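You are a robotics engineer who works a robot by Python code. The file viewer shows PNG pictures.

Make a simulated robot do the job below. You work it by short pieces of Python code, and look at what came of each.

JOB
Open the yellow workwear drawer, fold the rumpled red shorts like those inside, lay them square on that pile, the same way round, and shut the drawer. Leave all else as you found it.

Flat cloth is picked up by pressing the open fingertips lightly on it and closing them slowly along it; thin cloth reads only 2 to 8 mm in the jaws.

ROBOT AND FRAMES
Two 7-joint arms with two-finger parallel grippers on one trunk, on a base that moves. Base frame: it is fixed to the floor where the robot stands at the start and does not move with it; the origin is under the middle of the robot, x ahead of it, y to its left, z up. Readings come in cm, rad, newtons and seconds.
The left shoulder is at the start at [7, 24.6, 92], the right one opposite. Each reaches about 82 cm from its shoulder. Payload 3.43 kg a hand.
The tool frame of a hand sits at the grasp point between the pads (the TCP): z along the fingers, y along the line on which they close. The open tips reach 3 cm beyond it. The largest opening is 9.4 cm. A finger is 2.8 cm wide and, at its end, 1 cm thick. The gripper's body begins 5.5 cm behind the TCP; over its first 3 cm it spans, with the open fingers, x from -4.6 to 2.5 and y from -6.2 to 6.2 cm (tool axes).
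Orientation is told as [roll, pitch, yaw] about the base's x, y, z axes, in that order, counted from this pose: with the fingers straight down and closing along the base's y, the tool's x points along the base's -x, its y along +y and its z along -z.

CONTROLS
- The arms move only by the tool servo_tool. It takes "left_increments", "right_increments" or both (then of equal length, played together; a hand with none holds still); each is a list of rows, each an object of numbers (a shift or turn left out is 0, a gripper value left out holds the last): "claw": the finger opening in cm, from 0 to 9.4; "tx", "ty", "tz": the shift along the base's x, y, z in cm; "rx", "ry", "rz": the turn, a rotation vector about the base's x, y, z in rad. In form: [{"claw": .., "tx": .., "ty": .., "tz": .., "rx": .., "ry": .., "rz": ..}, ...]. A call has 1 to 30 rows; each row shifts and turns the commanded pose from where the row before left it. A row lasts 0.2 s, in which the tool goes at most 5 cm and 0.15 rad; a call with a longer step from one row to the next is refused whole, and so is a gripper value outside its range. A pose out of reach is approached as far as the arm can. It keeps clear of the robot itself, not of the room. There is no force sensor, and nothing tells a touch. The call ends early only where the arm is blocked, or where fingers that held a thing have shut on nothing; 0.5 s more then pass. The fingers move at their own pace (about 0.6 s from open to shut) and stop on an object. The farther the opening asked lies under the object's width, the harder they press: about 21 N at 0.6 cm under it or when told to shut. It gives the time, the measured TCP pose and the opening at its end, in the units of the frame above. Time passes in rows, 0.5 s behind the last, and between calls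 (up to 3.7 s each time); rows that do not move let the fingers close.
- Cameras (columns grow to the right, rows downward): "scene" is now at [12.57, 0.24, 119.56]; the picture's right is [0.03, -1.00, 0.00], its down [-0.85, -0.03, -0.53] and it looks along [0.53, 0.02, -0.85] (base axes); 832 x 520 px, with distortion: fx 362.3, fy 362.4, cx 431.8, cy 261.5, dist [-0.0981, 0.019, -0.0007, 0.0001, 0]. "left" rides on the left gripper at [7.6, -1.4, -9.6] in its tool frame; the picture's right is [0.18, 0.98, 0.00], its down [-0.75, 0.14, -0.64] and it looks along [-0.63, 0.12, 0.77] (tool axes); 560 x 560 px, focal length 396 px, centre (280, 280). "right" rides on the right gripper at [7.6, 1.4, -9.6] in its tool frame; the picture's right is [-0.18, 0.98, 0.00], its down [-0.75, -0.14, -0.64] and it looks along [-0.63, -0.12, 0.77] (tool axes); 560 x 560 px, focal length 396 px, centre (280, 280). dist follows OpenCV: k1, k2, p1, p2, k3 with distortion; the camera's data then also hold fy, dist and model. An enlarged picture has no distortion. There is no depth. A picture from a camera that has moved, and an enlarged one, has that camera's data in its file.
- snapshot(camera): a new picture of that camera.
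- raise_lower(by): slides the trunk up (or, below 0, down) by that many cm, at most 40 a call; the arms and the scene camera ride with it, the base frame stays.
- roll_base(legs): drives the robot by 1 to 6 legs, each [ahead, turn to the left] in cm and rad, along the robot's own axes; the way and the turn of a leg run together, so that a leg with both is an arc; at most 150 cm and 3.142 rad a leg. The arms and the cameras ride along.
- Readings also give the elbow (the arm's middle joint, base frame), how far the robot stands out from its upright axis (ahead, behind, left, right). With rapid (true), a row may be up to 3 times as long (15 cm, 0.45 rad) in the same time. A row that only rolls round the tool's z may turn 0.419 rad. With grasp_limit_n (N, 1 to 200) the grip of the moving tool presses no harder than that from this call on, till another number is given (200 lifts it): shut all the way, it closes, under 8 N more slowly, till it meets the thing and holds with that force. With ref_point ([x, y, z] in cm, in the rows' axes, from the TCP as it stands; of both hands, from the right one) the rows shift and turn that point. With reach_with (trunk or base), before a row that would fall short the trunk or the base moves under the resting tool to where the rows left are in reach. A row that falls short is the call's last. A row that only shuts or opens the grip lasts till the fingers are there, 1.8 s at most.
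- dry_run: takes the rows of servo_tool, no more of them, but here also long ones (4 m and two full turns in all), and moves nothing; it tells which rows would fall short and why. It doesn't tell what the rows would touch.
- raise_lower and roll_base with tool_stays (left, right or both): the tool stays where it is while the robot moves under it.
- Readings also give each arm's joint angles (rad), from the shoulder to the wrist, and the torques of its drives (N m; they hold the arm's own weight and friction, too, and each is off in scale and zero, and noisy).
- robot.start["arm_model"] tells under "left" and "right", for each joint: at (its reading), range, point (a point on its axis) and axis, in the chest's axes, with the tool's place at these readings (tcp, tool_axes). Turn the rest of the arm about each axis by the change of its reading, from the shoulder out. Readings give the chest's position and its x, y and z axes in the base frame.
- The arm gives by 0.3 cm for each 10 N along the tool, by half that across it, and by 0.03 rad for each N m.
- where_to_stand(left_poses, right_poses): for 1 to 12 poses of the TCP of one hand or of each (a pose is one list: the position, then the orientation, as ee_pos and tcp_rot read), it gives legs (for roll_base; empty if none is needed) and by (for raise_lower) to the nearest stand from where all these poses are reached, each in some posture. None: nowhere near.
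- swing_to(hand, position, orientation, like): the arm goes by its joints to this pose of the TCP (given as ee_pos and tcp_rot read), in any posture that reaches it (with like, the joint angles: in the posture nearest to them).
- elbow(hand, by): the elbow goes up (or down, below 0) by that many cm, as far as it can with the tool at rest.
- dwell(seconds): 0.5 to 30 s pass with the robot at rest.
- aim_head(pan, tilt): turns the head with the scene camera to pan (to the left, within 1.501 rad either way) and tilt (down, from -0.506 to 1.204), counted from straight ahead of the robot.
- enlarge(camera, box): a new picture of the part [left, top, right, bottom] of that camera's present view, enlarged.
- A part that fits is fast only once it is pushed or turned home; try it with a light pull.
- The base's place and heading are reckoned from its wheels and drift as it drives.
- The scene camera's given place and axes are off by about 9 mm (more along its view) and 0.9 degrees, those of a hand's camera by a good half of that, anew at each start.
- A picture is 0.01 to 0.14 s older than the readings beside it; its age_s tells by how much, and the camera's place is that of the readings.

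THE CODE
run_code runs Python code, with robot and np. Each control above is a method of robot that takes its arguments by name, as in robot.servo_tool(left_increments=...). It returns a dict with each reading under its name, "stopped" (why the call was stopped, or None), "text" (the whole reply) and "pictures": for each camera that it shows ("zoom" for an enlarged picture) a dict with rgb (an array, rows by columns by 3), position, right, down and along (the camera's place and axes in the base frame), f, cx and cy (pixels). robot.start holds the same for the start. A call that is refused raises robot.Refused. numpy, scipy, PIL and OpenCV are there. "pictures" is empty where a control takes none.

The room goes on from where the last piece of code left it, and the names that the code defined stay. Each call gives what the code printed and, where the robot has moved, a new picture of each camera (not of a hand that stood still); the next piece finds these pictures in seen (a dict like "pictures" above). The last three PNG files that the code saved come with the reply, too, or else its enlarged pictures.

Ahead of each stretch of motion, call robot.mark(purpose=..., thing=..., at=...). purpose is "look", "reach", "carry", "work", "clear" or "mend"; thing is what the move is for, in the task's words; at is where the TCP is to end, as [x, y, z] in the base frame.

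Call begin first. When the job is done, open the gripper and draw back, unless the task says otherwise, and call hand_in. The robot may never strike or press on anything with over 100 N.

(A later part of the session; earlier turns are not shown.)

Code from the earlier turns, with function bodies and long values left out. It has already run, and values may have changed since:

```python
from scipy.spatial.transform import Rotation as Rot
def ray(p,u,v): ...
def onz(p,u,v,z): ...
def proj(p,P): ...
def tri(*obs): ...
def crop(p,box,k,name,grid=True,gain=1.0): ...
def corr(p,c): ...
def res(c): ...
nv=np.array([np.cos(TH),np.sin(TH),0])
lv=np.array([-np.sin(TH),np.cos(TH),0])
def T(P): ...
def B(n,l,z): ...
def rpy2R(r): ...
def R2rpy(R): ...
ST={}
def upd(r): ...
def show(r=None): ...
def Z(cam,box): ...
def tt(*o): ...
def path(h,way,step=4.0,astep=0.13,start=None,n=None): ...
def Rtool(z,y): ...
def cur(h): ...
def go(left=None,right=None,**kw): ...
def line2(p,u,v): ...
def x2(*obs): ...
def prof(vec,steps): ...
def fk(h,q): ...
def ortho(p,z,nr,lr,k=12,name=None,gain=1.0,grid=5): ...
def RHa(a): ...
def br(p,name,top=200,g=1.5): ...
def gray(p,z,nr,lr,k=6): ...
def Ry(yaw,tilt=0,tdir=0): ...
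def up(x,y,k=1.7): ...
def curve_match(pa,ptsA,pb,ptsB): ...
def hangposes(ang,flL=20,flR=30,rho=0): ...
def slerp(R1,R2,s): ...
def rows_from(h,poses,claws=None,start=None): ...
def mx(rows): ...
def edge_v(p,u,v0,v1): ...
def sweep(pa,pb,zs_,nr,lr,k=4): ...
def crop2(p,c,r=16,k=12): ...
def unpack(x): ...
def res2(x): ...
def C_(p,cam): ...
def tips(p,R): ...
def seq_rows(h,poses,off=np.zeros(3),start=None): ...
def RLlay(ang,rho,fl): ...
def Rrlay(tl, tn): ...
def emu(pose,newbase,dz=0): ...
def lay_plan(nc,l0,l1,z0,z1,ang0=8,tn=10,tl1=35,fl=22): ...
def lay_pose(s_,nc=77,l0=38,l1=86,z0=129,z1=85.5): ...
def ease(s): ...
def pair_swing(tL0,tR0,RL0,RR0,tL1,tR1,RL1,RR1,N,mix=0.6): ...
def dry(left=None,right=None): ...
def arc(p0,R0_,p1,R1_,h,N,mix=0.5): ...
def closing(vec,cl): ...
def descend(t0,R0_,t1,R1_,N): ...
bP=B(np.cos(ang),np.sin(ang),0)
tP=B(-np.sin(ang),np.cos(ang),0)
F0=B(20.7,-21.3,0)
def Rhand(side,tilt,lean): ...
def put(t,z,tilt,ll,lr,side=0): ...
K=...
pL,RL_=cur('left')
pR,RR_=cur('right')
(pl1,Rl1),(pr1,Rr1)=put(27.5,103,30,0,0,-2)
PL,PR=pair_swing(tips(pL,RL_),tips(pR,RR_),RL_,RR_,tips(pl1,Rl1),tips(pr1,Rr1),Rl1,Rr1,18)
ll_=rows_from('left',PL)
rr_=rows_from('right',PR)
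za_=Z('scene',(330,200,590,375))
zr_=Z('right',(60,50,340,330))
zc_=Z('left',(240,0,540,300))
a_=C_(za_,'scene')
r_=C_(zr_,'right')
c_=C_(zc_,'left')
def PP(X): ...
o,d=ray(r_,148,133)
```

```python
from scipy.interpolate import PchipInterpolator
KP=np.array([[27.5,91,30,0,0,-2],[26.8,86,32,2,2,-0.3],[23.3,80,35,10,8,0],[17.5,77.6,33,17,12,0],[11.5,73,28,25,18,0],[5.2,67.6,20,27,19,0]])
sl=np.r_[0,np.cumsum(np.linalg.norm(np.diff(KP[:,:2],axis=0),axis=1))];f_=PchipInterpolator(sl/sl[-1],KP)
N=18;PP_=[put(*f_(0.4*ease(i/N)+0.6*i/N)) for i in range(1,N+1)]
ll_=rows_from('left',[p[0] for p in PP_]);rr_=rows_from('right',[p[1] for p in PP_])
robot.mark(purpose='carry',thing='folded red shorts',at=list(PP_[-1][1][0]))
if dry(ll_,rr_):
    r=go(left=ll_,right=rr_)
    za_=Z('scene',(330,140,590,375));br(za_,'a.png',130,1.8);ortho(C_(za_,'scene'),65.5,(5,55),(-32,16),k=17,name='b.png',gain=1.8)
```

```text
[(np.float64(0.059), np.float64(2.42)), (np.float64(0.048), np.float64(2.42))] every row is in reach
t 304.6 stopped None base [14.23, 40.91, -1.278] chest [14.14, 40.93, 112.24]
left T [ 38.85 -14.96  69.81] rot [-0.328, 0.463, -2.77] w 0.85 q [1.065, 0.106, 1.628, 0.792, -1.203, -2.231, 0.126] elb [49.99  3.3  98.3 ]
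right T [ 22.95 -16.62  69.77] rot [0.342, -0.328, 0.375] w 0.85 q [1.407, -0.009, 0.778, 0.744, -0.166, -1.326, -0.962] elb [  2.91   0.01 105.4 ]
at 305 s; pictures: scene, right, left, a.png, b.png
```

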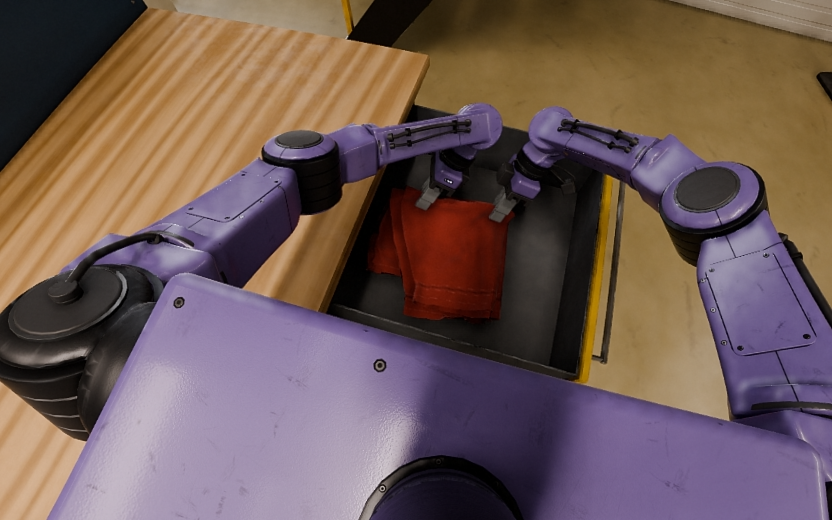

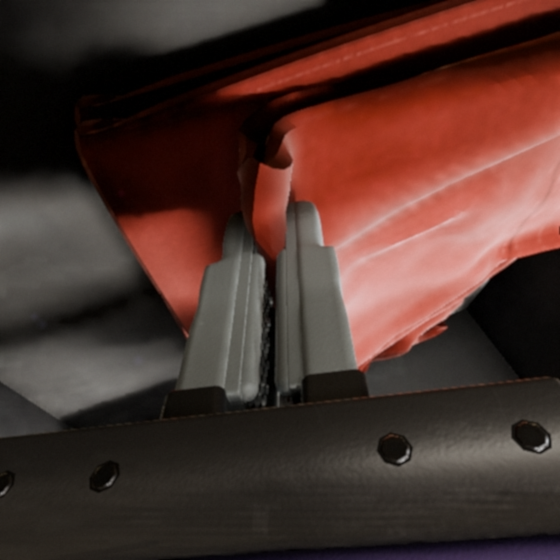

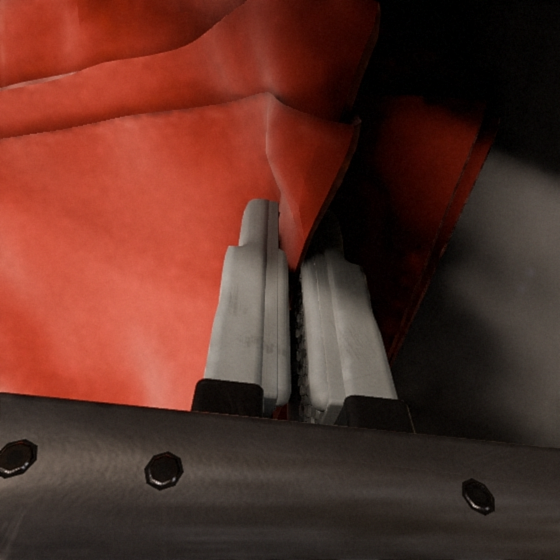

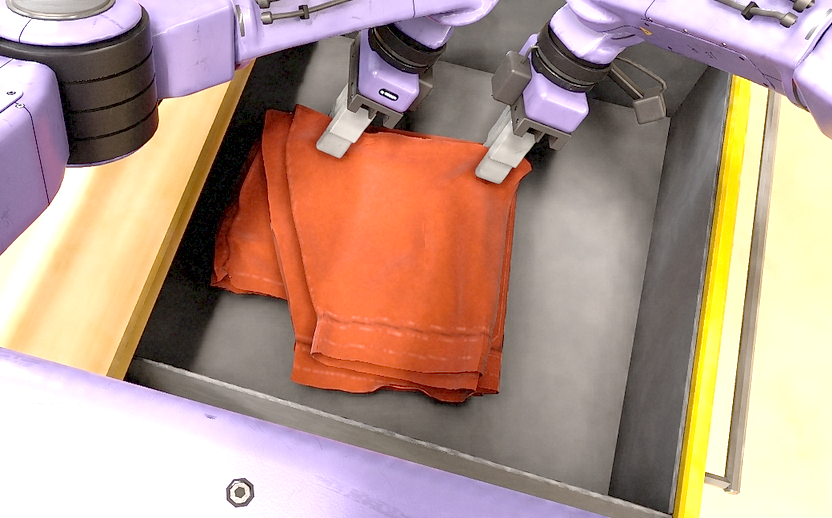

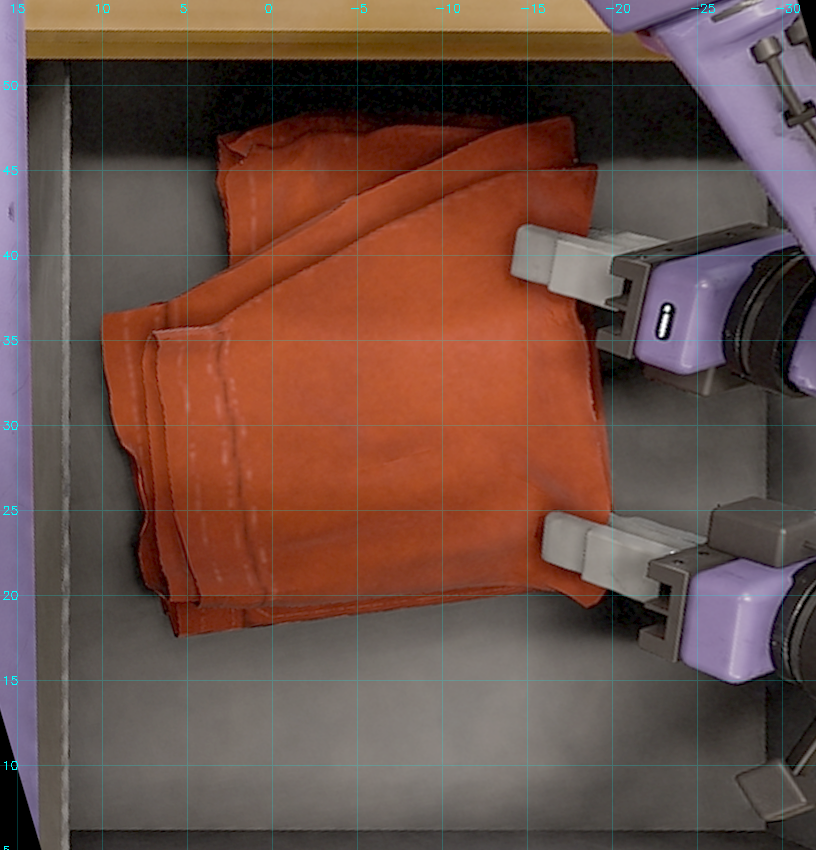

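```python
A=[put(3.9,66.7,20,27,19,-0.6)]
ll_=rows_from('left',[slp for slp in [A[0][0]]]);rr_=rows_from('right',[A[0][1]])
def two(keys,ns,claws):
    return (path('left',[(k[0][0],k[0][1],c) for k,c in zip(keys,claws)],n=ns),path('right',[(k[1][0],k[1][1],c) for k,c in zip(keys,claws)],n=ns))
k1=put(3.9,66.7,20,27,19,-0.6);k2=put(0.3,67.2,10,27,19,-0.6);k3=put(0.5,74,8,27,19,-0.8);k4=put(3,86,8,22,15,-2)
ll_,rr_=two([k1,k1,k2,k3,k4],[3,3,3,3,4],[None,3.4,None,None,None])
if dry(ll_,rr_):
    r=go(left=ll_[:3],right=rr_[:3])
    robot.mark(purpose='clear',thing='folded red shorts',at=list(k4[1][0]))
    r=go(left=ll_[3:],right=rr_[3:])
    S33=dict(seen)
    za_=Z('scene',(330,140,590,375));br(za_,'a.png',130,1.8);ortho(C_(za_,'scene'),65.5,(5,55),(-32,16),k=17,name='b.png',gain=1.8)
```

```text
[(np.float64(0.053), np.float64(3.1)), (np.float64(0.055), np.float64(3.09))] every row is in reach
t 306.0 stopped None base [14.23, 40.91, -1.278] chest [14.14, 40.92, 112.23]
left T [ 38.52 -16.38  68.92] rot [-0.309, 0.47, -2.763] w 0.85 q [1.07, 0.005, 1.616, 0.604, -1.272, -2.15, 0.005] elb [46.98  3.32 98.5 ]
right T [ 22.49 -17.99  69.  ] rot [0.332, -0.328, 0.375] w 0.85 q [1.34, -0.052, 0.787, 0.585, -0.141, -1.398, -0.988] elb [  4.15   0.7  103.6 ]
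t 310.1 stopped None base [14.23, 40.91, -1.278] chest [14.16, 40.91, 112.17]
left T [ 37.53 -17.02  88.25] rot [-0.122, 0.391, -2.763] w 3.43 q [1.429, 0.34, 1.585, 1.332, -0.813, -2.459, 0.482] elb [ 56.71   0.98 108.2 ]
right T [ 21.08 -18.78  88.53] rot [0.129, -0.262, 0.38] w 3.43 q [1.991, 0.197, 0.752, 1.335, -0.246, -1.182, -0.756] elb [ -3.05   0.97 122.  ]
at 310 s; pictures: scene, right, left, a.png, b.png
```

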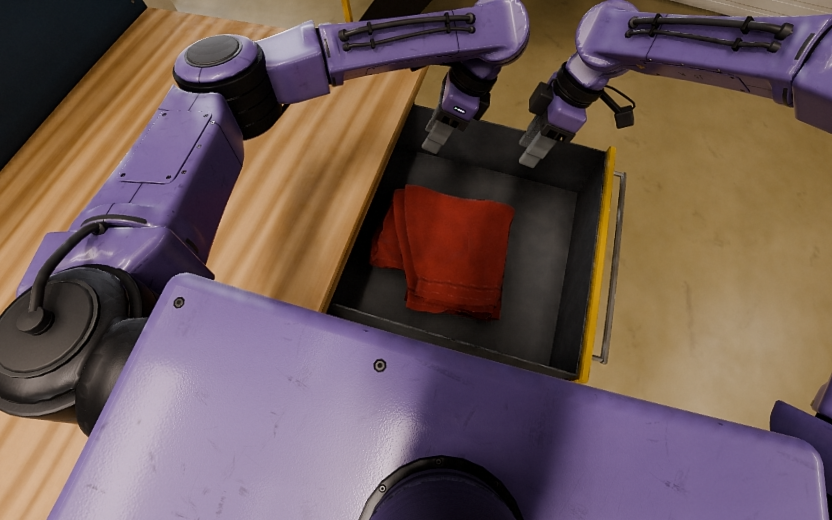

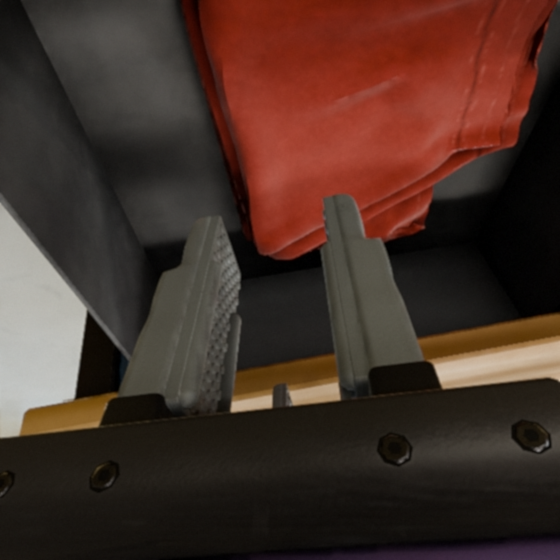

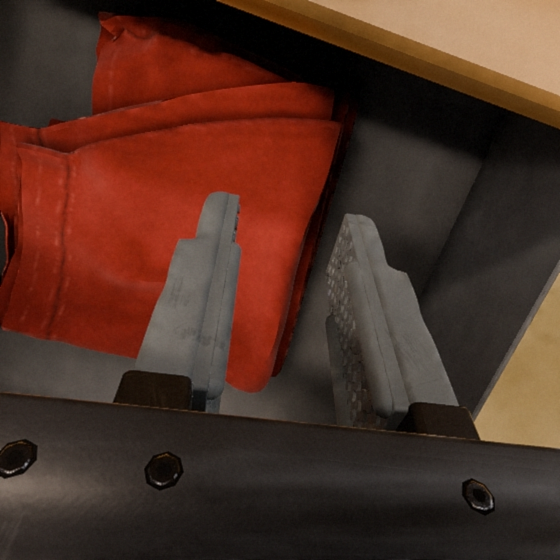

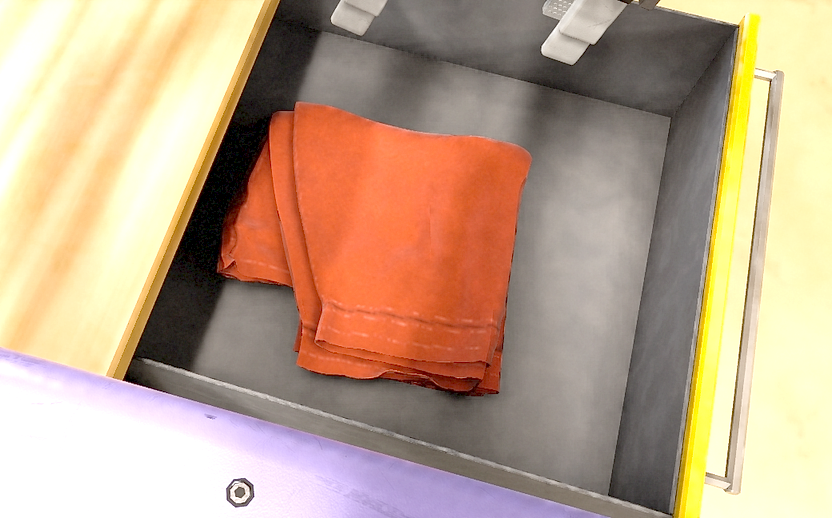

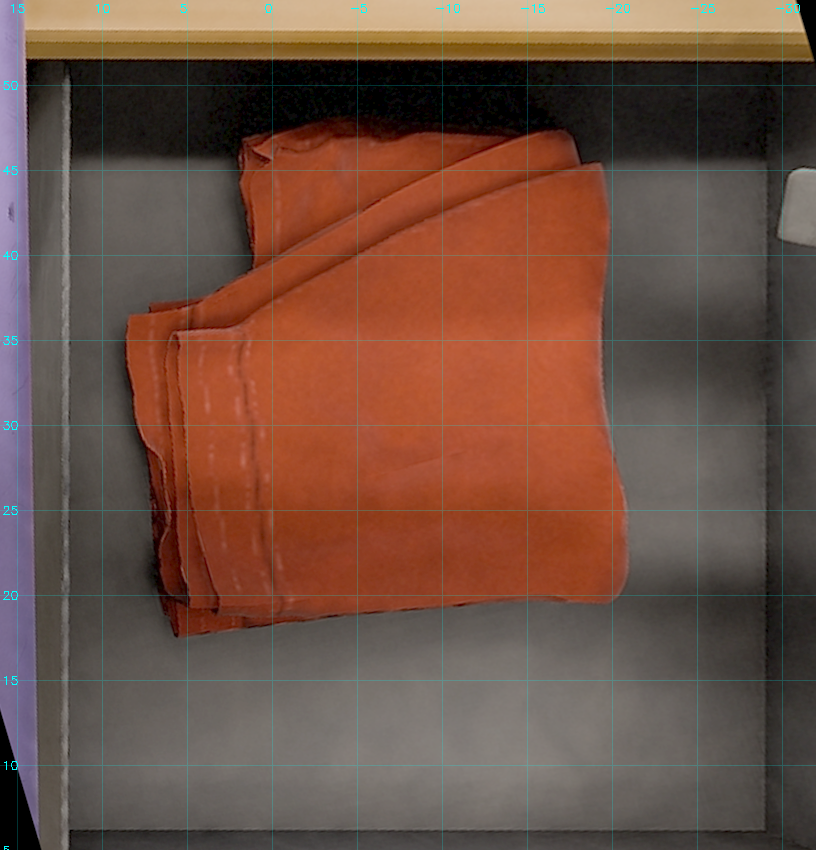

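```python
r=robot.snapshot(camera='scene'); print(r['text'][:1800])
pS=r['pictures']['scene']
from PIL import Image
Image.fromarray(pS['rgb']).save('s.png')
for h in ('left','right'):
    p,R=cur(h); print(h,T(p),np.round(R,2))
```

```text
taken
left [ 37.53 -17.02  88.25] [[ 0.86  0.41  0.31]
 [ 0.34 -0.91  0.25]
 [ 0.38 -0.11 -0.92]]
right [ 21.08 -18.78  88.53] [[-0.9  -0.4   0.19]
 [-0.36  0.91  0.21]
 [-0.26  0.12 -0.96]]
at 310 s; pictures: s.png
```

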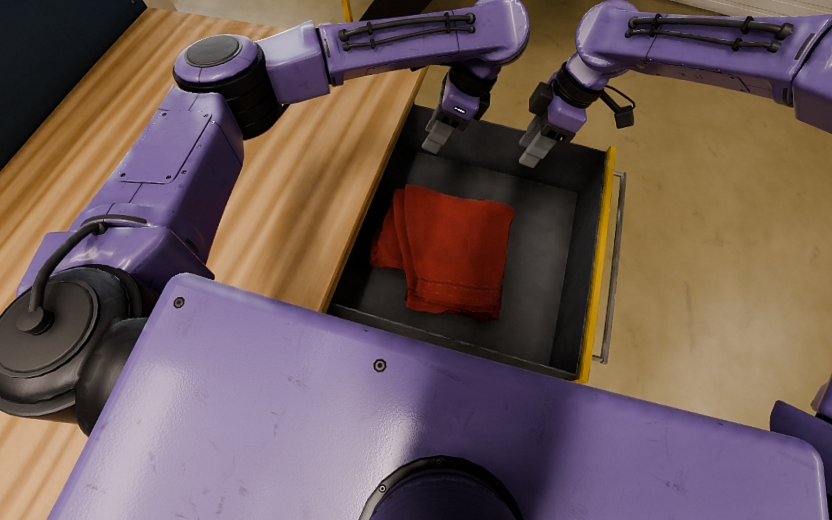

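```python
z=robot.enlarge(camera='scene',box=[340,150,560,350])
Image.fromarray(z['pictures']['zoom']['rgb']).save('z.png')
for c in ('left','right'):
    r=robot.snapshot(camera=c); p=r['pictures'][c]; br(p,c+'.png') if False else Image.fromarray((255*(p['rgb']/255.)**(1/1.6)).astype(np.uint8)).save(c+'.png')
print({k:v for k,v in ST.items() if k not in('pictures','text','arm_model')})
```

```text
{'stopped': None, 'time': 310.1, 'left_ee_pos': [40.75, -6.15, 88.25], 'left_tcp_rot': [-0.122, 0.391, -2.763], 'left_grip_width': 3.43, 'left_joint angles': [1.429, 0.34, 1.585, 1.332, -0.813, -2.459, 0.482], 'left_joint torques': [18.73, -2.03, 8.23, 0.08, -0.28, -0.16, -0.09], 'left_elbow': [54.3, 16.4, 108.2], 'right_ee_pos': [25.4, -12.32, 88.53], 'right_tcp_rot': [0.129, -0.262, 0.38], 'right_grip_width': 3.43, 'right_joint angles': [1.991, 0.197, 0.752, 1.335, -0.246, -1.182, -0.756], 'right_joint torques': [16.26, 1.47, 6.36, -4.86, 0.14, 0.02, -0.09], 'right_elbow': [-3.2, 0.1, 122.0], 'trunk travel left (down, up)': [-70.2, 13.8], 'robot x, y, heading': [14.23, 40.91, -1.278], 'stands out': [63.0, 27.0, 38.0, 36.0], 'chest position': [14.16, 40.91, 112.17], 'chest axes': [[0.2852, -0.9585, -0.0003], [0.9585, 0.2852, -0.0001], [0.0002, -0.0003, 1.0]], 'head pan, tilt': [0.25, 1.201], "right joints allow a turn about the tool's z of": [2.618, -2.618], 'stopped in row 5 (right hand)': 'the arm was blocked; the commanded pose is now the measured one', 'cut short': 'leg 1', "left joints allow a turn about the tool's z of": [3.665, -3.491]}
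at 310 s; pictures: z.png, left.png, right.png
```

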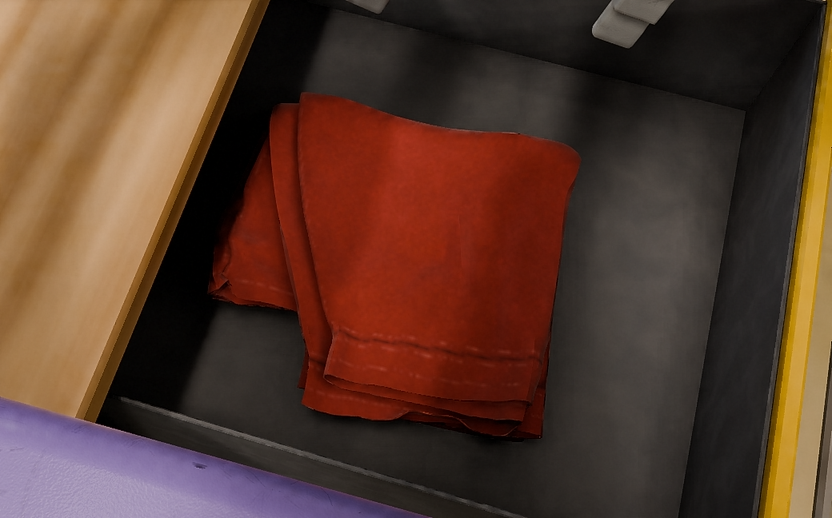

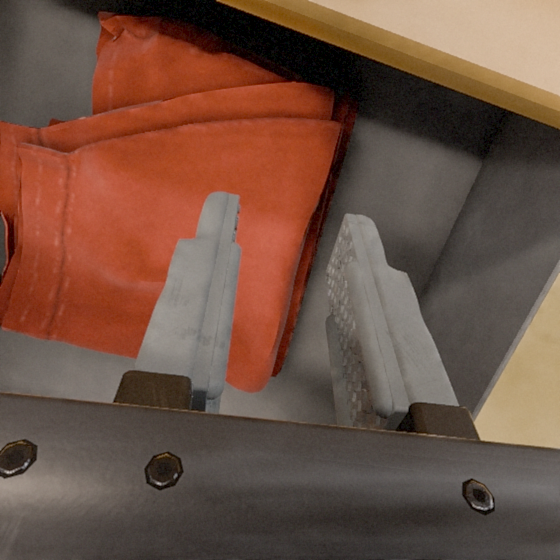

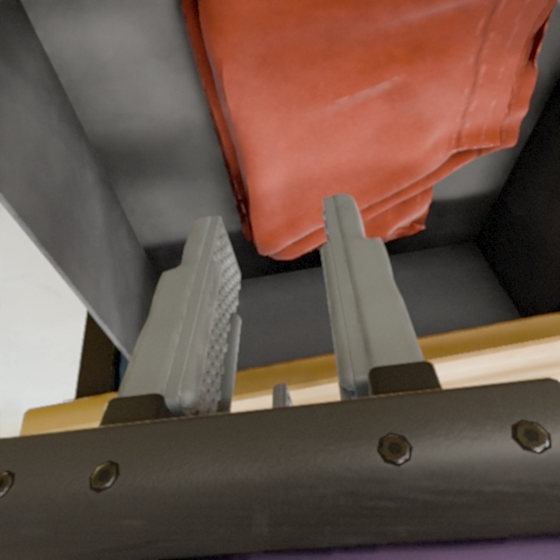

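```python
cS=C_(pS,'scene')
z=robot.enlarge(camera='scene',box=[530,130,690,400]); zz=z['pictures']['zoom']
Image.fromarray(zz['rgb']).save('z.png')
ortho(cS,75.7,(-10,55),(-40,25),k=12,name='o.png',gain=1.3)
```

```text
at 310 s; pictures: z.png, o.png
```

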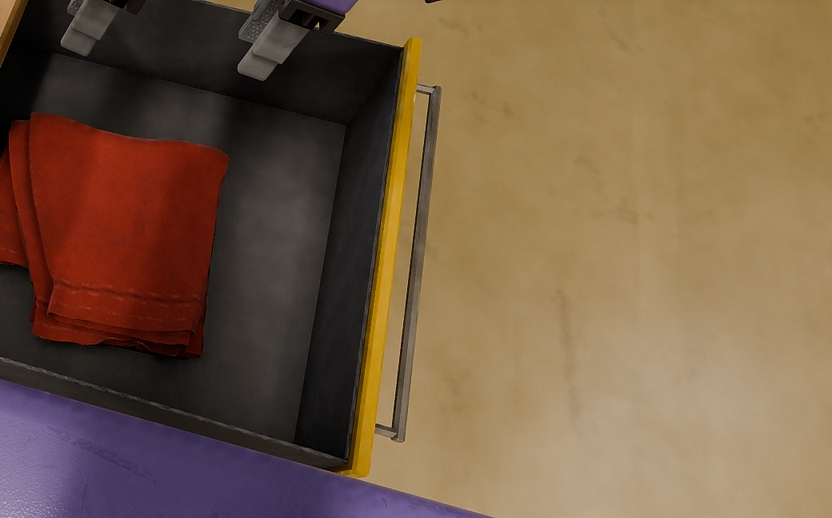

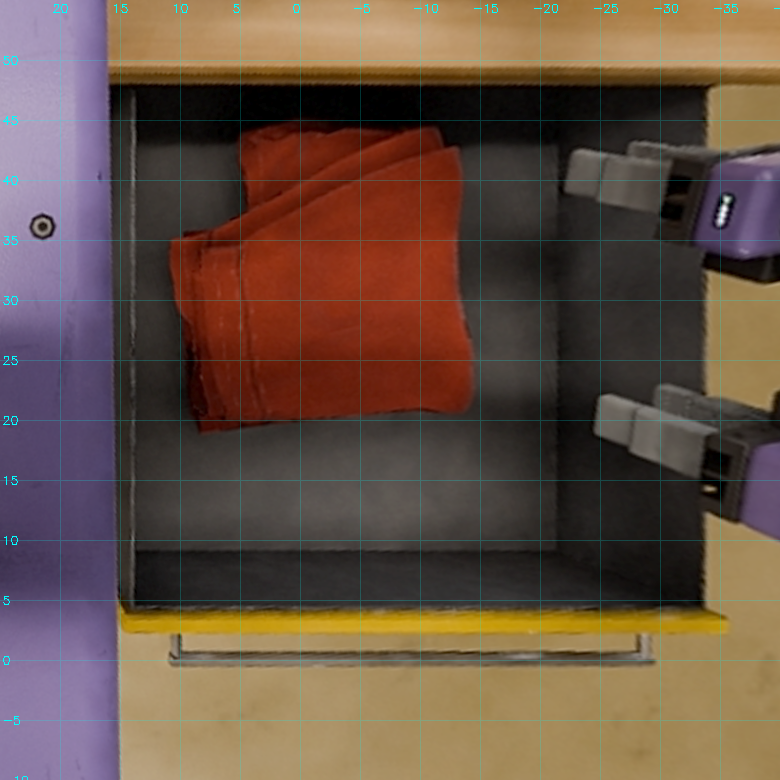

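```python
from scipy.spatial.transform import Slerp
from scipy.interpolate import CubicSpline
pR,RR=cur('right');pL,RL=cur('left')
RG=RHa(50);dG=RG[:,2]
G=B(-1.2,-9,76.6)
PRE=G-dG*4.5
print(T(PRE))
N=12
s=np.linspace(0,1,N+1)[1:]
se=s*s*(3-2*s)*0.6+0.4*s
cs=CubicSpline([0,0.45,0.8,1],np.array([pR,B(7,-13.5,89.5),B(-3.5,-9.8,85),PRE]),bc_type='natural')
sl=Slerp([0,1],Rot.from_matrix([RR,RG]))
posR=[(cs(u),sl(min(1,u2)).as_matrix()) for u,u2 in zip(se,s)]
for p,R in posR: print(T(p).round(1),T(p+R[:,2]*2.8).round(1))
rowsR=rows_from('right',posR,[3.0]*N)
LE=B(61,-10,99)
csl=CubicSpline([0,0.4,1],np.array([pL,B(44,-14.5,95),LE]),bc_type='natural')
posL=[(csl(u),RL) for u in se]
rowsL=rows_from('left',posL)
dry(rowsL,rowsR)
full=rowsR+path('right',[(G,None,None),(G+nv*45.5,None,None)],start=(PRE,RG),n=[2,12])
dry(rowsL,full)
print(robot.dry_run(left_increments=rowsL+[{}]*(len(full)-len(rowsL)),right_increments=full))
```

```text
[-4.65 -9.   79.49]
[ 19.8 -18.3  88.8] [ 20.6 -17.7  86.1]
[ 17.8 -17.5  89.1] [ 18.8 -16.9  86.5]
[ 15.3 -16.5  89.4] [ 16.4 -15.9  86.9]
[ 12.4 -15.4  89.7] [ 13.6 -14.8  87.3]
[  9.  -14.2  89.7] [ 10.4 -13.6  87.3]
[  5.2 -12.9  89.2] [  6.8 -12.3  87. ]
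[  1.4 -11.6  88.3] [  3.1 -11.   86.1]
[ -1.7 -10.5  86.8] [  0.1 -10.   84.7]
[-3.6 -9.8 84.9] [-1.7 -9.4 82.8]
[-4.4 -9.3 82.7] [-2.4 -9.1 80.8]
[-4.6 -9.1 80.8] [-2.5 -9.  79. ]
[-4.6 -9.  79.5] [-2.5 -9.  77.7]
[(np.float64(0.0), np.float64(3.12)), (np.float64(0.143), np.float64(4.1))] every row is in reach
[(np.float64(0.0), np.float64(3.12)), (np.float64(0.143), np.float64(4.1))] every row is in reach
{'stopped': None, 'text': 'every row is in reach', 'every row is in reach': '', 'pictures': {}}
at 310 s; pictures: scene
```

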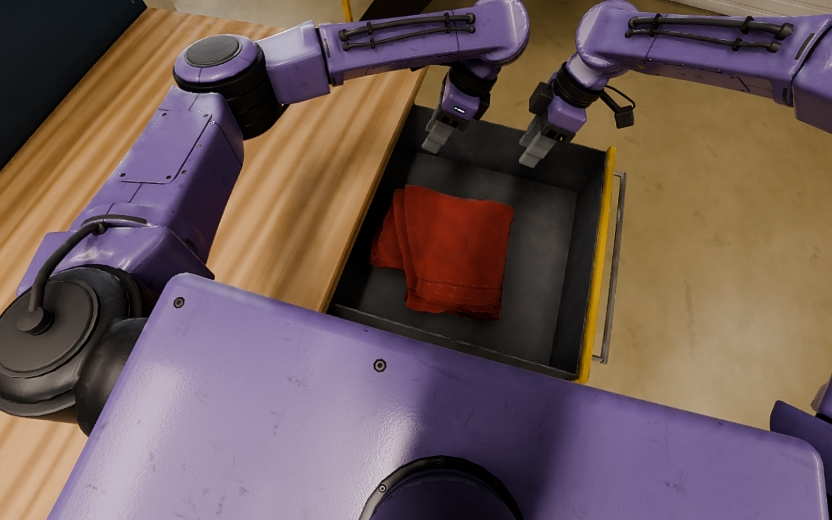

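```python
robot.mark(purpose='reach',thing='handle of the yellow workwear drawer',at=[float(x) for x in G])
r=go(rowsL,rowsR)
pA=r['pictures']
print(T(cur('right')[0]),T(cur('left')[0]))
```

```text
t 313.6 stopped None base [14.23, 40.91, -1.278] chest [14.14, 40.92, 112.11]
left T [60.96 -9.96 99.03] rot [-0.122, 0.391, -2.763] w 3.43 q [1.861, 1.1, 1.353, 1.855, -0.606, -2.529, 0.258] elb [ 74.2   13.91 116.  ]
right T [-4.69 -9.   79.62] rot [0.873, 0.002, -1.299] w 3.03 q [2.039, 1.073, 0.318, 1.66, 0.176, -0.997, -0.314] elb [-24.55  13.5  116.2 ]
[-4.69 -9.   79.62] [60.96 -9.96 99.03]
at 314 s; pictures: scene, right, left
```

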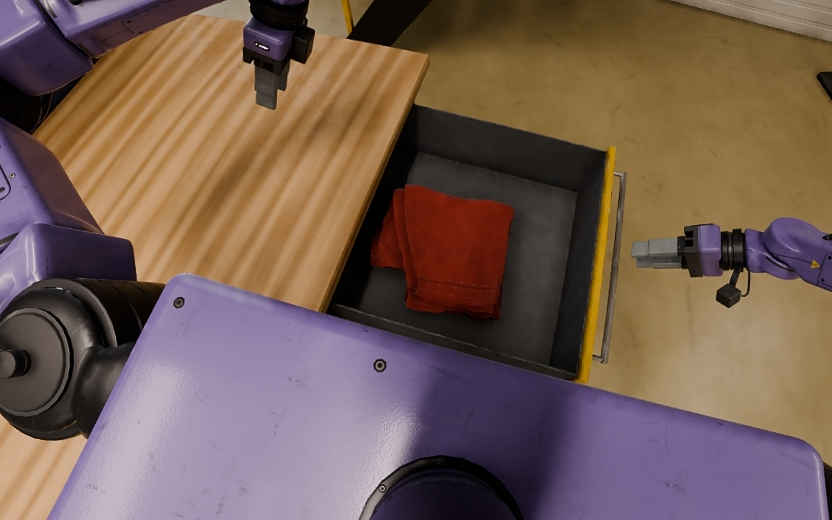

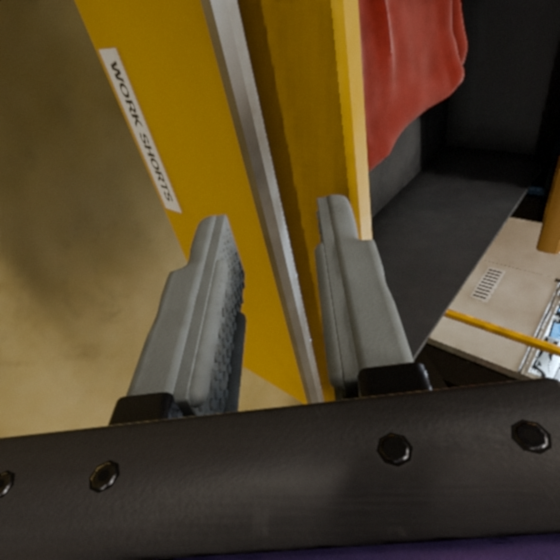

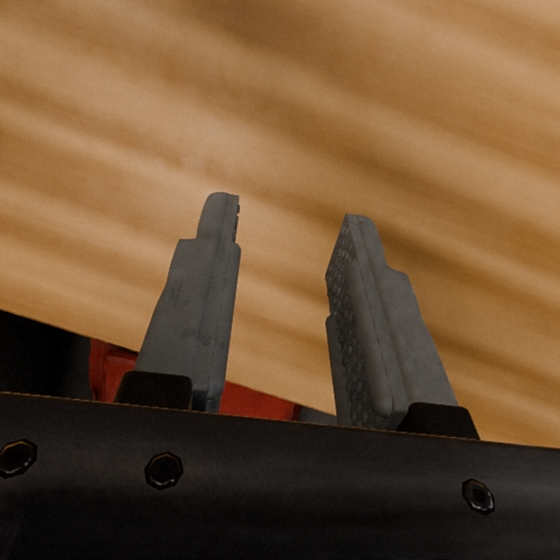

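```python
cR=C_(pA['right'],'right');cS=C_(pA['scene'],'scene')
def nzline(c,u,v):
    o,d=ray(c,u,v);o=T(o);d=np.array([d@nv,d@lv,d[2]]);return o[[0,2]],d[[0,2]]/np.linalg.norm(d[[0,2]])
def inter(a,b):
    t=np.linalg.solve(np.c_[a[1],-b[1]],b[0]-a[0]);return a[0]+a[1]*t[0]
for ur,vr in((221,3),(262,180),(314,398)):
  for us,vs in((623.5,180),(615,270),(606,355)):
    print(inter(nzline(cR,ur,vr),nzline(cS,us,vs)).round(2),end=' ')
  print()
# front panel top outer edge
for ur,vr in((333,3),(350,190)):
  for us,vs in((615,152),(588,378)):
    print('front top',inter(nzline(cR,ur,vr),nzline(cS,us,vs)).round(2))
z=Z('right',[150,100,400,350]);Image.fromarray(z['rgb']).save('z.png')
```

```text
Traceback (most recent call last):
  File "code139", line 1, in <module>
    cR=C_(pA['right'],'right');cS=C_(pA['scene'],'scene')
          ~~^^^^^^^^^
KeyError: 'right'
at 314 s; pictures: none, as the robot has not moved
```

```python
pA={c:robot.snapshot(camera=c)['pictures'][c] for c in ('right','scene')}
cR=C_(pA['right'],'right');cS=C_(pA['scene'],'scene')
def nzline(c,u,v):
    o,d=ray(c,u,v);o=T(o);d=np.array([d@nv,d@lv,d[2]]);return o[[0,2]],d[[0,2]]/np.linalg.norm(d[[0,2]])
def inter(a,b):
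    t=np.linalg.solve(np.c_[a[1],-b[1]],b[0]-a[0]);return a[0]+a[1]*t[0]
for ur,vr in((221,3),(262,180),(314,398)):
  for us,vs in((623.5,180),(615,270),(606,355)):
    print(inter(nzline(cR,ur,vr),nzline(cS,us,vs)).round(2),end=' ')
  print()
for ur,vr in((333,3),(350,190)):
  for us,vs in((615,152),(588,378)):
    print('front top',inter(nzline(cR,ur,vr),nzline(cS,us,vs)).round(2))
z=Z('right',[150,100,400,350]);Image.fromarray(z['rgb']).save('z.png')
```

```text
[-0.26 75.2 ] [-0.25 75.2 ] [-0.37 75.32] 
[-0.29 75.14] [-0.28 75.13] [-0.4  75.26] 
[-0.32 75.08] [-0.31 75.07] [-0.42 75.2 ] 
front top [ 2.94 77.32]
front top [ 2.94 77.32]
front top [ 2.93 77.31]
front top [ 2.94 77.31]
at 314 s; pictures: z.png
```

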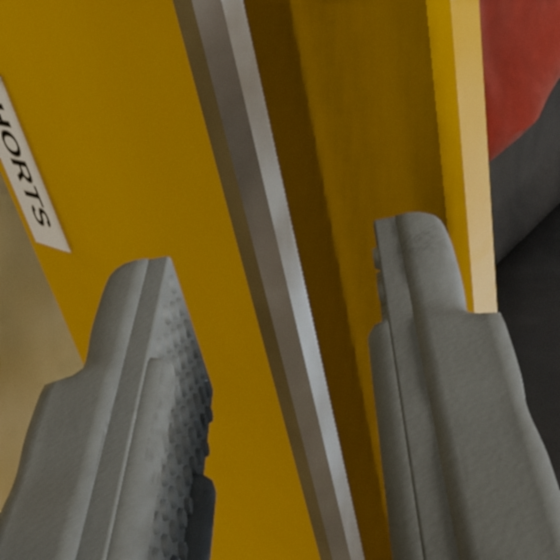

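```python
G=B(-0.3,-9,75.15)-dG*1.2
p0,_=cur('right')
robot.mark(purpose='reach',thing='handle of the yellow workwear drawer',at=[float(x) for x in G])
rows=path('right',[(G-dG*2.4,RG,2.5),(G-dG*0.7,RG,2.5),(G,RG,2.5)],n=[1,1,1])+[{},{'claw':0.0}]
r=go(right=rows,grasp_limit_n=200)
tq0=np.array(ST['right_joint torques']);print(tq0)
w=ST['right_grip_width']
if r['stopped'] is None and 0.7<w<1.7:
    robot.mark(purpose='work',thing='yellow workwear drawer',at=[float(x) for x in G+nv*43])
    steps=[0.6,1.4,2.2,2.8]+[3.0]*10+[2.4,1.8,1.2,0.6]
    print(sum(steps))
    r=go(right=prof(nv,steps))
    print(ST['right_joint torques'])
```

```text
t 315.2 stopped None base [14.23, 40.91, -1.278] chest [14.15, 40.93, 112.11]
left T [ 60.96 -10.02  98.99] rot [-0.122, 0.391, -2.763] w 3.43 q [1.859, 1.098, 1.353, 1.854, -0.607, -2.527, 0.257] elb [ 74.07  13.84 116.  ]
right T [-1.14 -8.99 75.93] rot [0.869, 0.003, -1.295] w 1.12 q [1.852, 0.988, 0.428, 1.641, 0.223, -0.876, -0.417] elb [-23.01  10.88 114.2 ]
[11.95 -1.44  5.88 -1.76  0.12 -0.12 -0.16]
43.0
t 319.2 stopped None base [14.23, 40.91, -1.278] chest [14.07, 40.86, 112.11]
left T [ 60.89 -10.01  99.04] rot [-0.122, 0.391, -2.763] w 3.43 q [1.861, 1.098, 1.351, 1.855, -0.606, -2.527, 0.257] elb [ 74.2   13.91 116.  ]
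right T [41.46 -9.2  75.91] rot [0.866, 0.007, -1.292] w 1.12 q [1.587, -0.024, 0.805, 1.382, 0.377, -0.215, -0.223] elb [  3.44  -0.66 110.5 ]
[14.48, -3.12, 10.21, -1.33, 0.18, -0.61, -0.12]
at 319 s; pictures: scene, right
```

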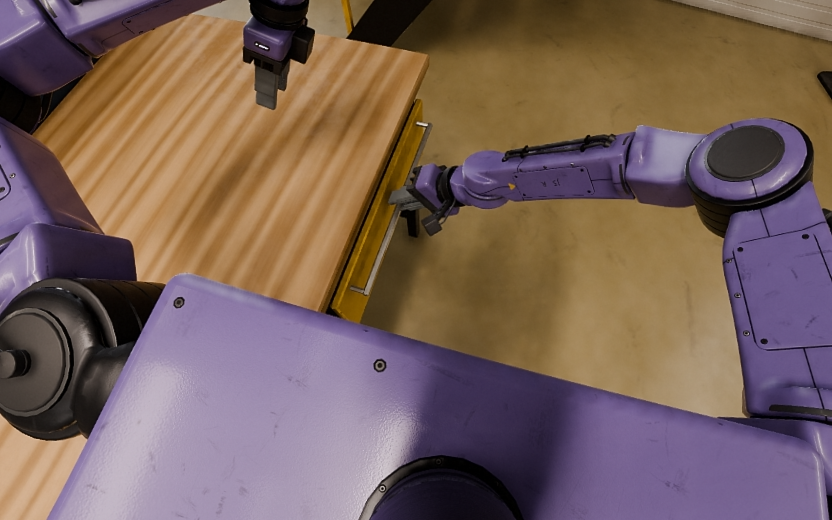

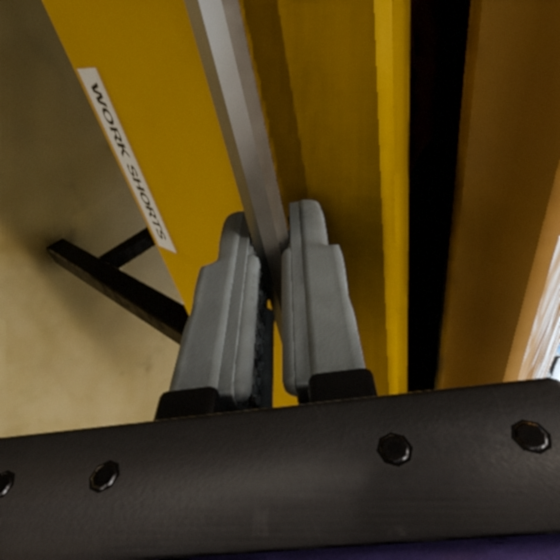

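```python
cmd=T(G)[0]+43
robot.mark(purpose='work',thing='yellow workwear drawer',at=[float(x) for x in G+nv*45.6])
r=go(right=prof(nv,[0.5,0.7,0.6,0.4,0.25,0.15]));cmd+=2.6
print('cmd',cmd,'meas',T(cur('right')[0])[0],ST['right_joint torques'])
z=Z('scene',[310,80,490,330]);Image.fromarray(z['rgb']).save('z.png')
```

```text
t 320.7 stopped None base [14.23, 40.91, -1.278] chest [14.02, 40.83, 112.11]
left T [ 60.83 -10.03  99.05] rot [-0.122, 0.393, -2.763] w 3.43 q [1.861, 1.1, 1.351, 1.855, -0.606, -2.527, 0.257] elb [ 74.2   13.91 116.  ]
right T [43.94 -9.21 75.91] rot [0.866, 0.007, -1.292] w 1.12 q [1.576, -0.108, 0.796, 1.304, 0.394, -0.225, -0.183] elb [  5.84  -0.3  110.2 ]
cmd 44.38074666825723 meas 43.94234415652293 [14.24, -4.55, 11.29, -0.4, 0.29, -0.65, -0.21]
at 321 s; pictures: scene, right, z.png
```

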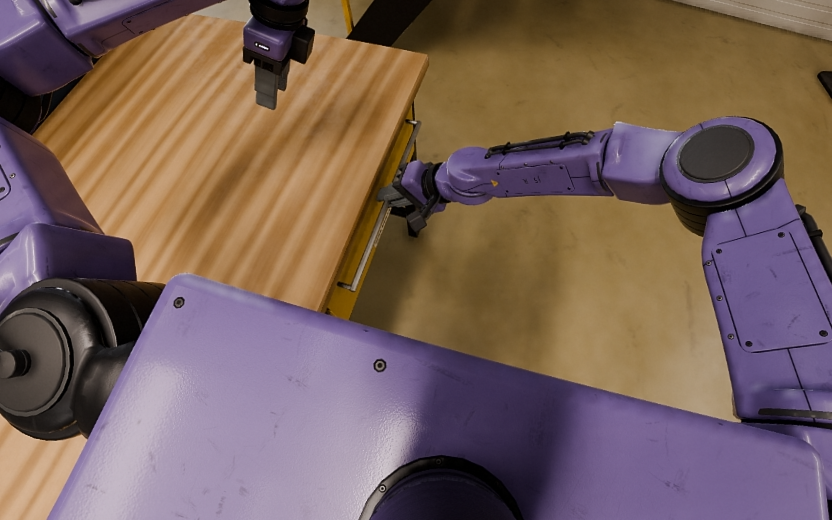

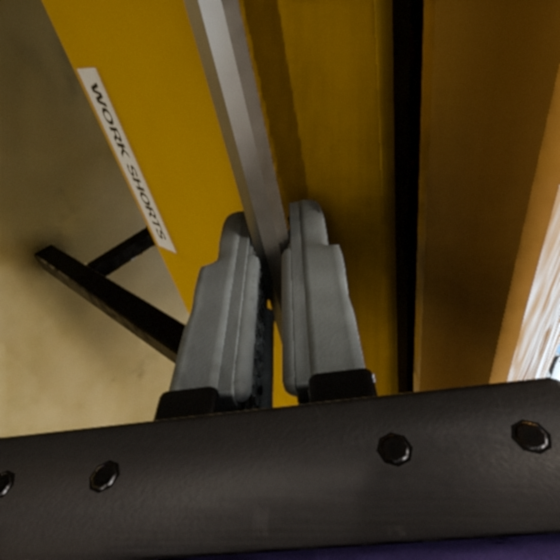

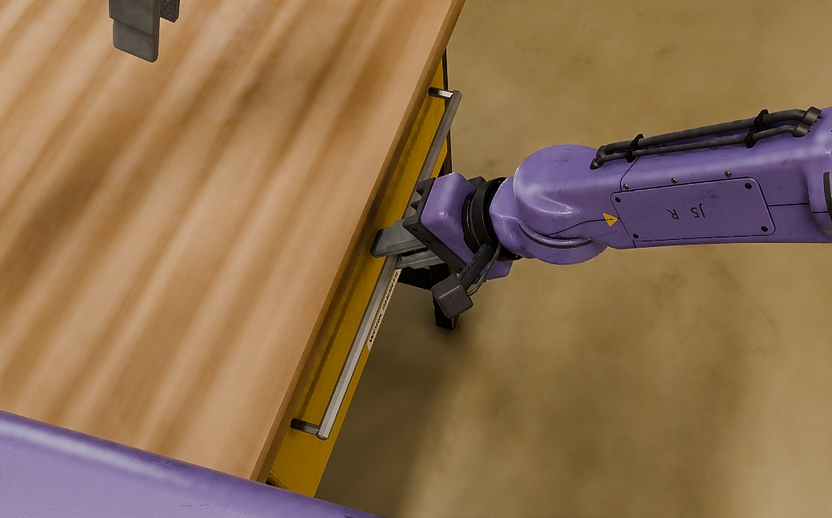

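```python
r=go(right=prof(nv,[0.2,0.2]));cmd+=0.4
print('cmd',cmd,'meas',T(cur('right')[0])[0],ST['right_joint torques'])
```

```text
t 321.3 stopped None base [14.22, 40.91, -1.28] chest [13.94, 40.83, 112.11]
left T [ 60.75 -10.02  99.08] rot [-0.122, 0.393, -2.763] w 3.43 q [1.861, 1.1, 1.351, 1.855, -0.606, -2.527, 0.257] elb [ 74.2   13.91 116.  ]
right T [43.95 -9.22 75.91] rot [0.864, 0.007, -1.292] w 1.12 q [1.578, -0.113, 0.794, 1.3, 0.394, -0.227, -0.18] elb [  5.96  -0.23 110.3 ]
cmd 44.78074666825723 meas 43.951965688218166 [15.39, -6.78, 13.92, -1.92, 0.59, -0.56, -0.13]
at 321 s; pictures: scene
```

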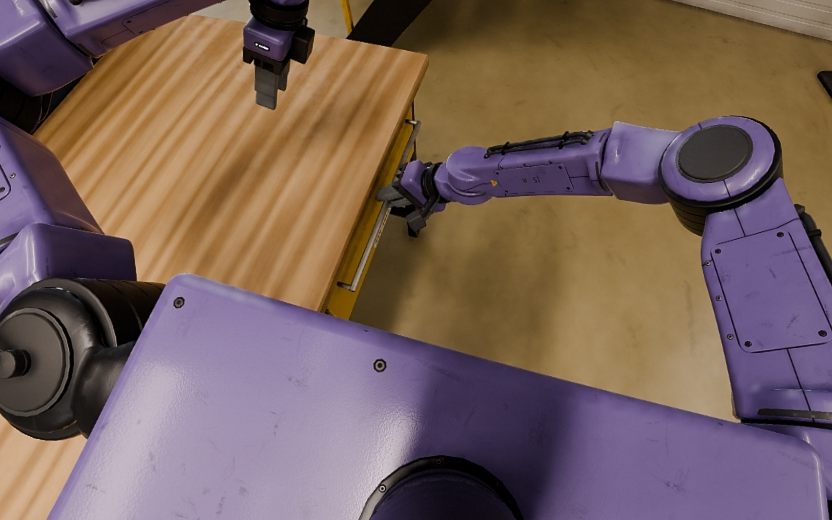

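```python
p0,_=cur('right')
END=B(24,-9,90)
robot.mark(purpose='clear',thing='handle of the yellow workwear drawer',at=[float(x) for x in END])
rows=prof(-nv,[0.65])+[{'claw':2.5}]+prof(-dG,[0.8,1.8,2.8])
d=END-(p0-dG*5.4)
L=np.linalg.norm(d);w=np.array([3.4,3.8,3.8,3.4,2.6,1.6,0.7]);w=w/w.sum()*L
r2=prof(d,w)
for q in r2:q['claw']=7.0
rows+=r2
if dry(right=rows):
    r=go(right=rows)
    z=Z('scene',[310,80,490,330]);Image.fromarray(z['rgb']).save('z.png')
```

```text
[(np.float64(0.0), np.float64(3.75))] every row is in reach
t 324.4 stopped None base [14.23, 40.91, -1.278] chest [14.16, 40.92, 112.11]
left T [ 60.94 -10.01  99.  ] rot [-0.122, 0.391, -2.763] w 3.43 q [1.861, 1.096, 1.351, 1.854, -0.606, -2.527, 0.257] elb [ 74.07  13.84 116.  ]
right T [24.3  -8.78 90.06] rot [0.873, -0.002, -1.295] w 7.0 q [2.133, 0.511, 0.634, 1.979, 0.353, -0.384, -0.154] elb [-12.08   4.67 124.  ]
at 324 s; pictures: scene, right, z.png
```

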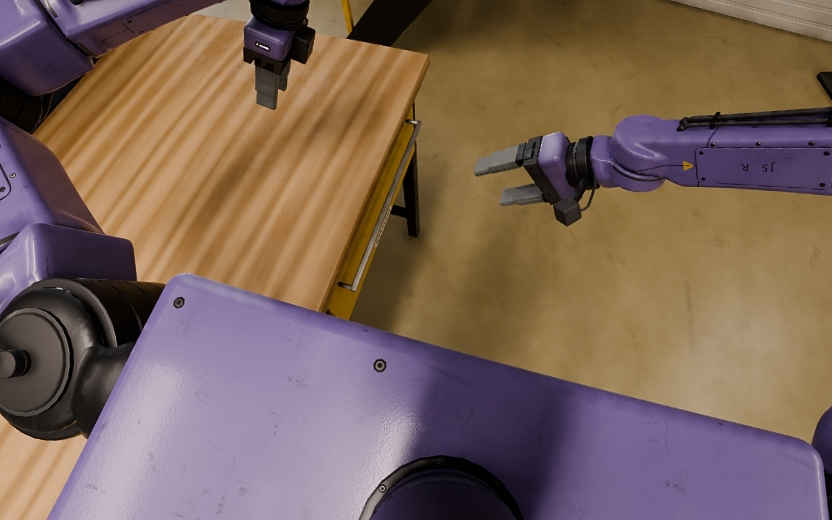

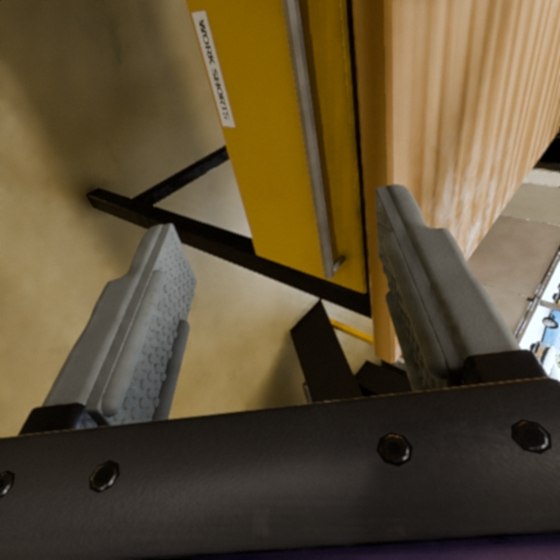

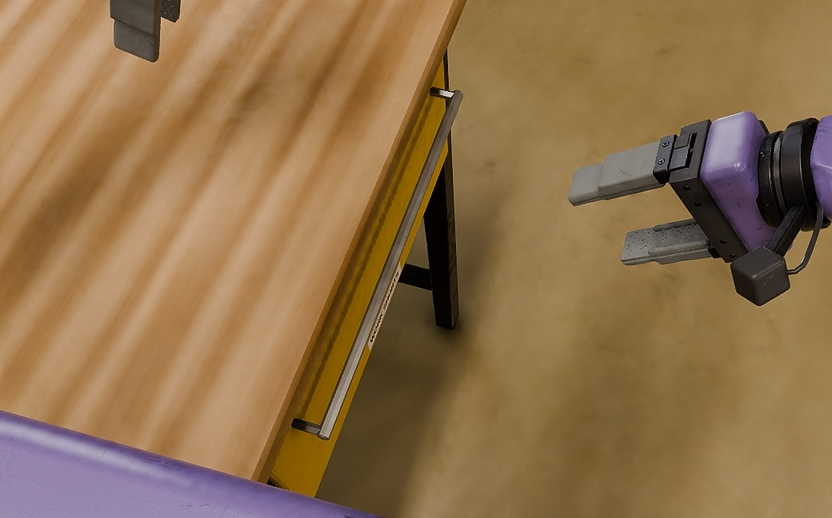

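Request:
hand_in()

```text
Handed in.
```

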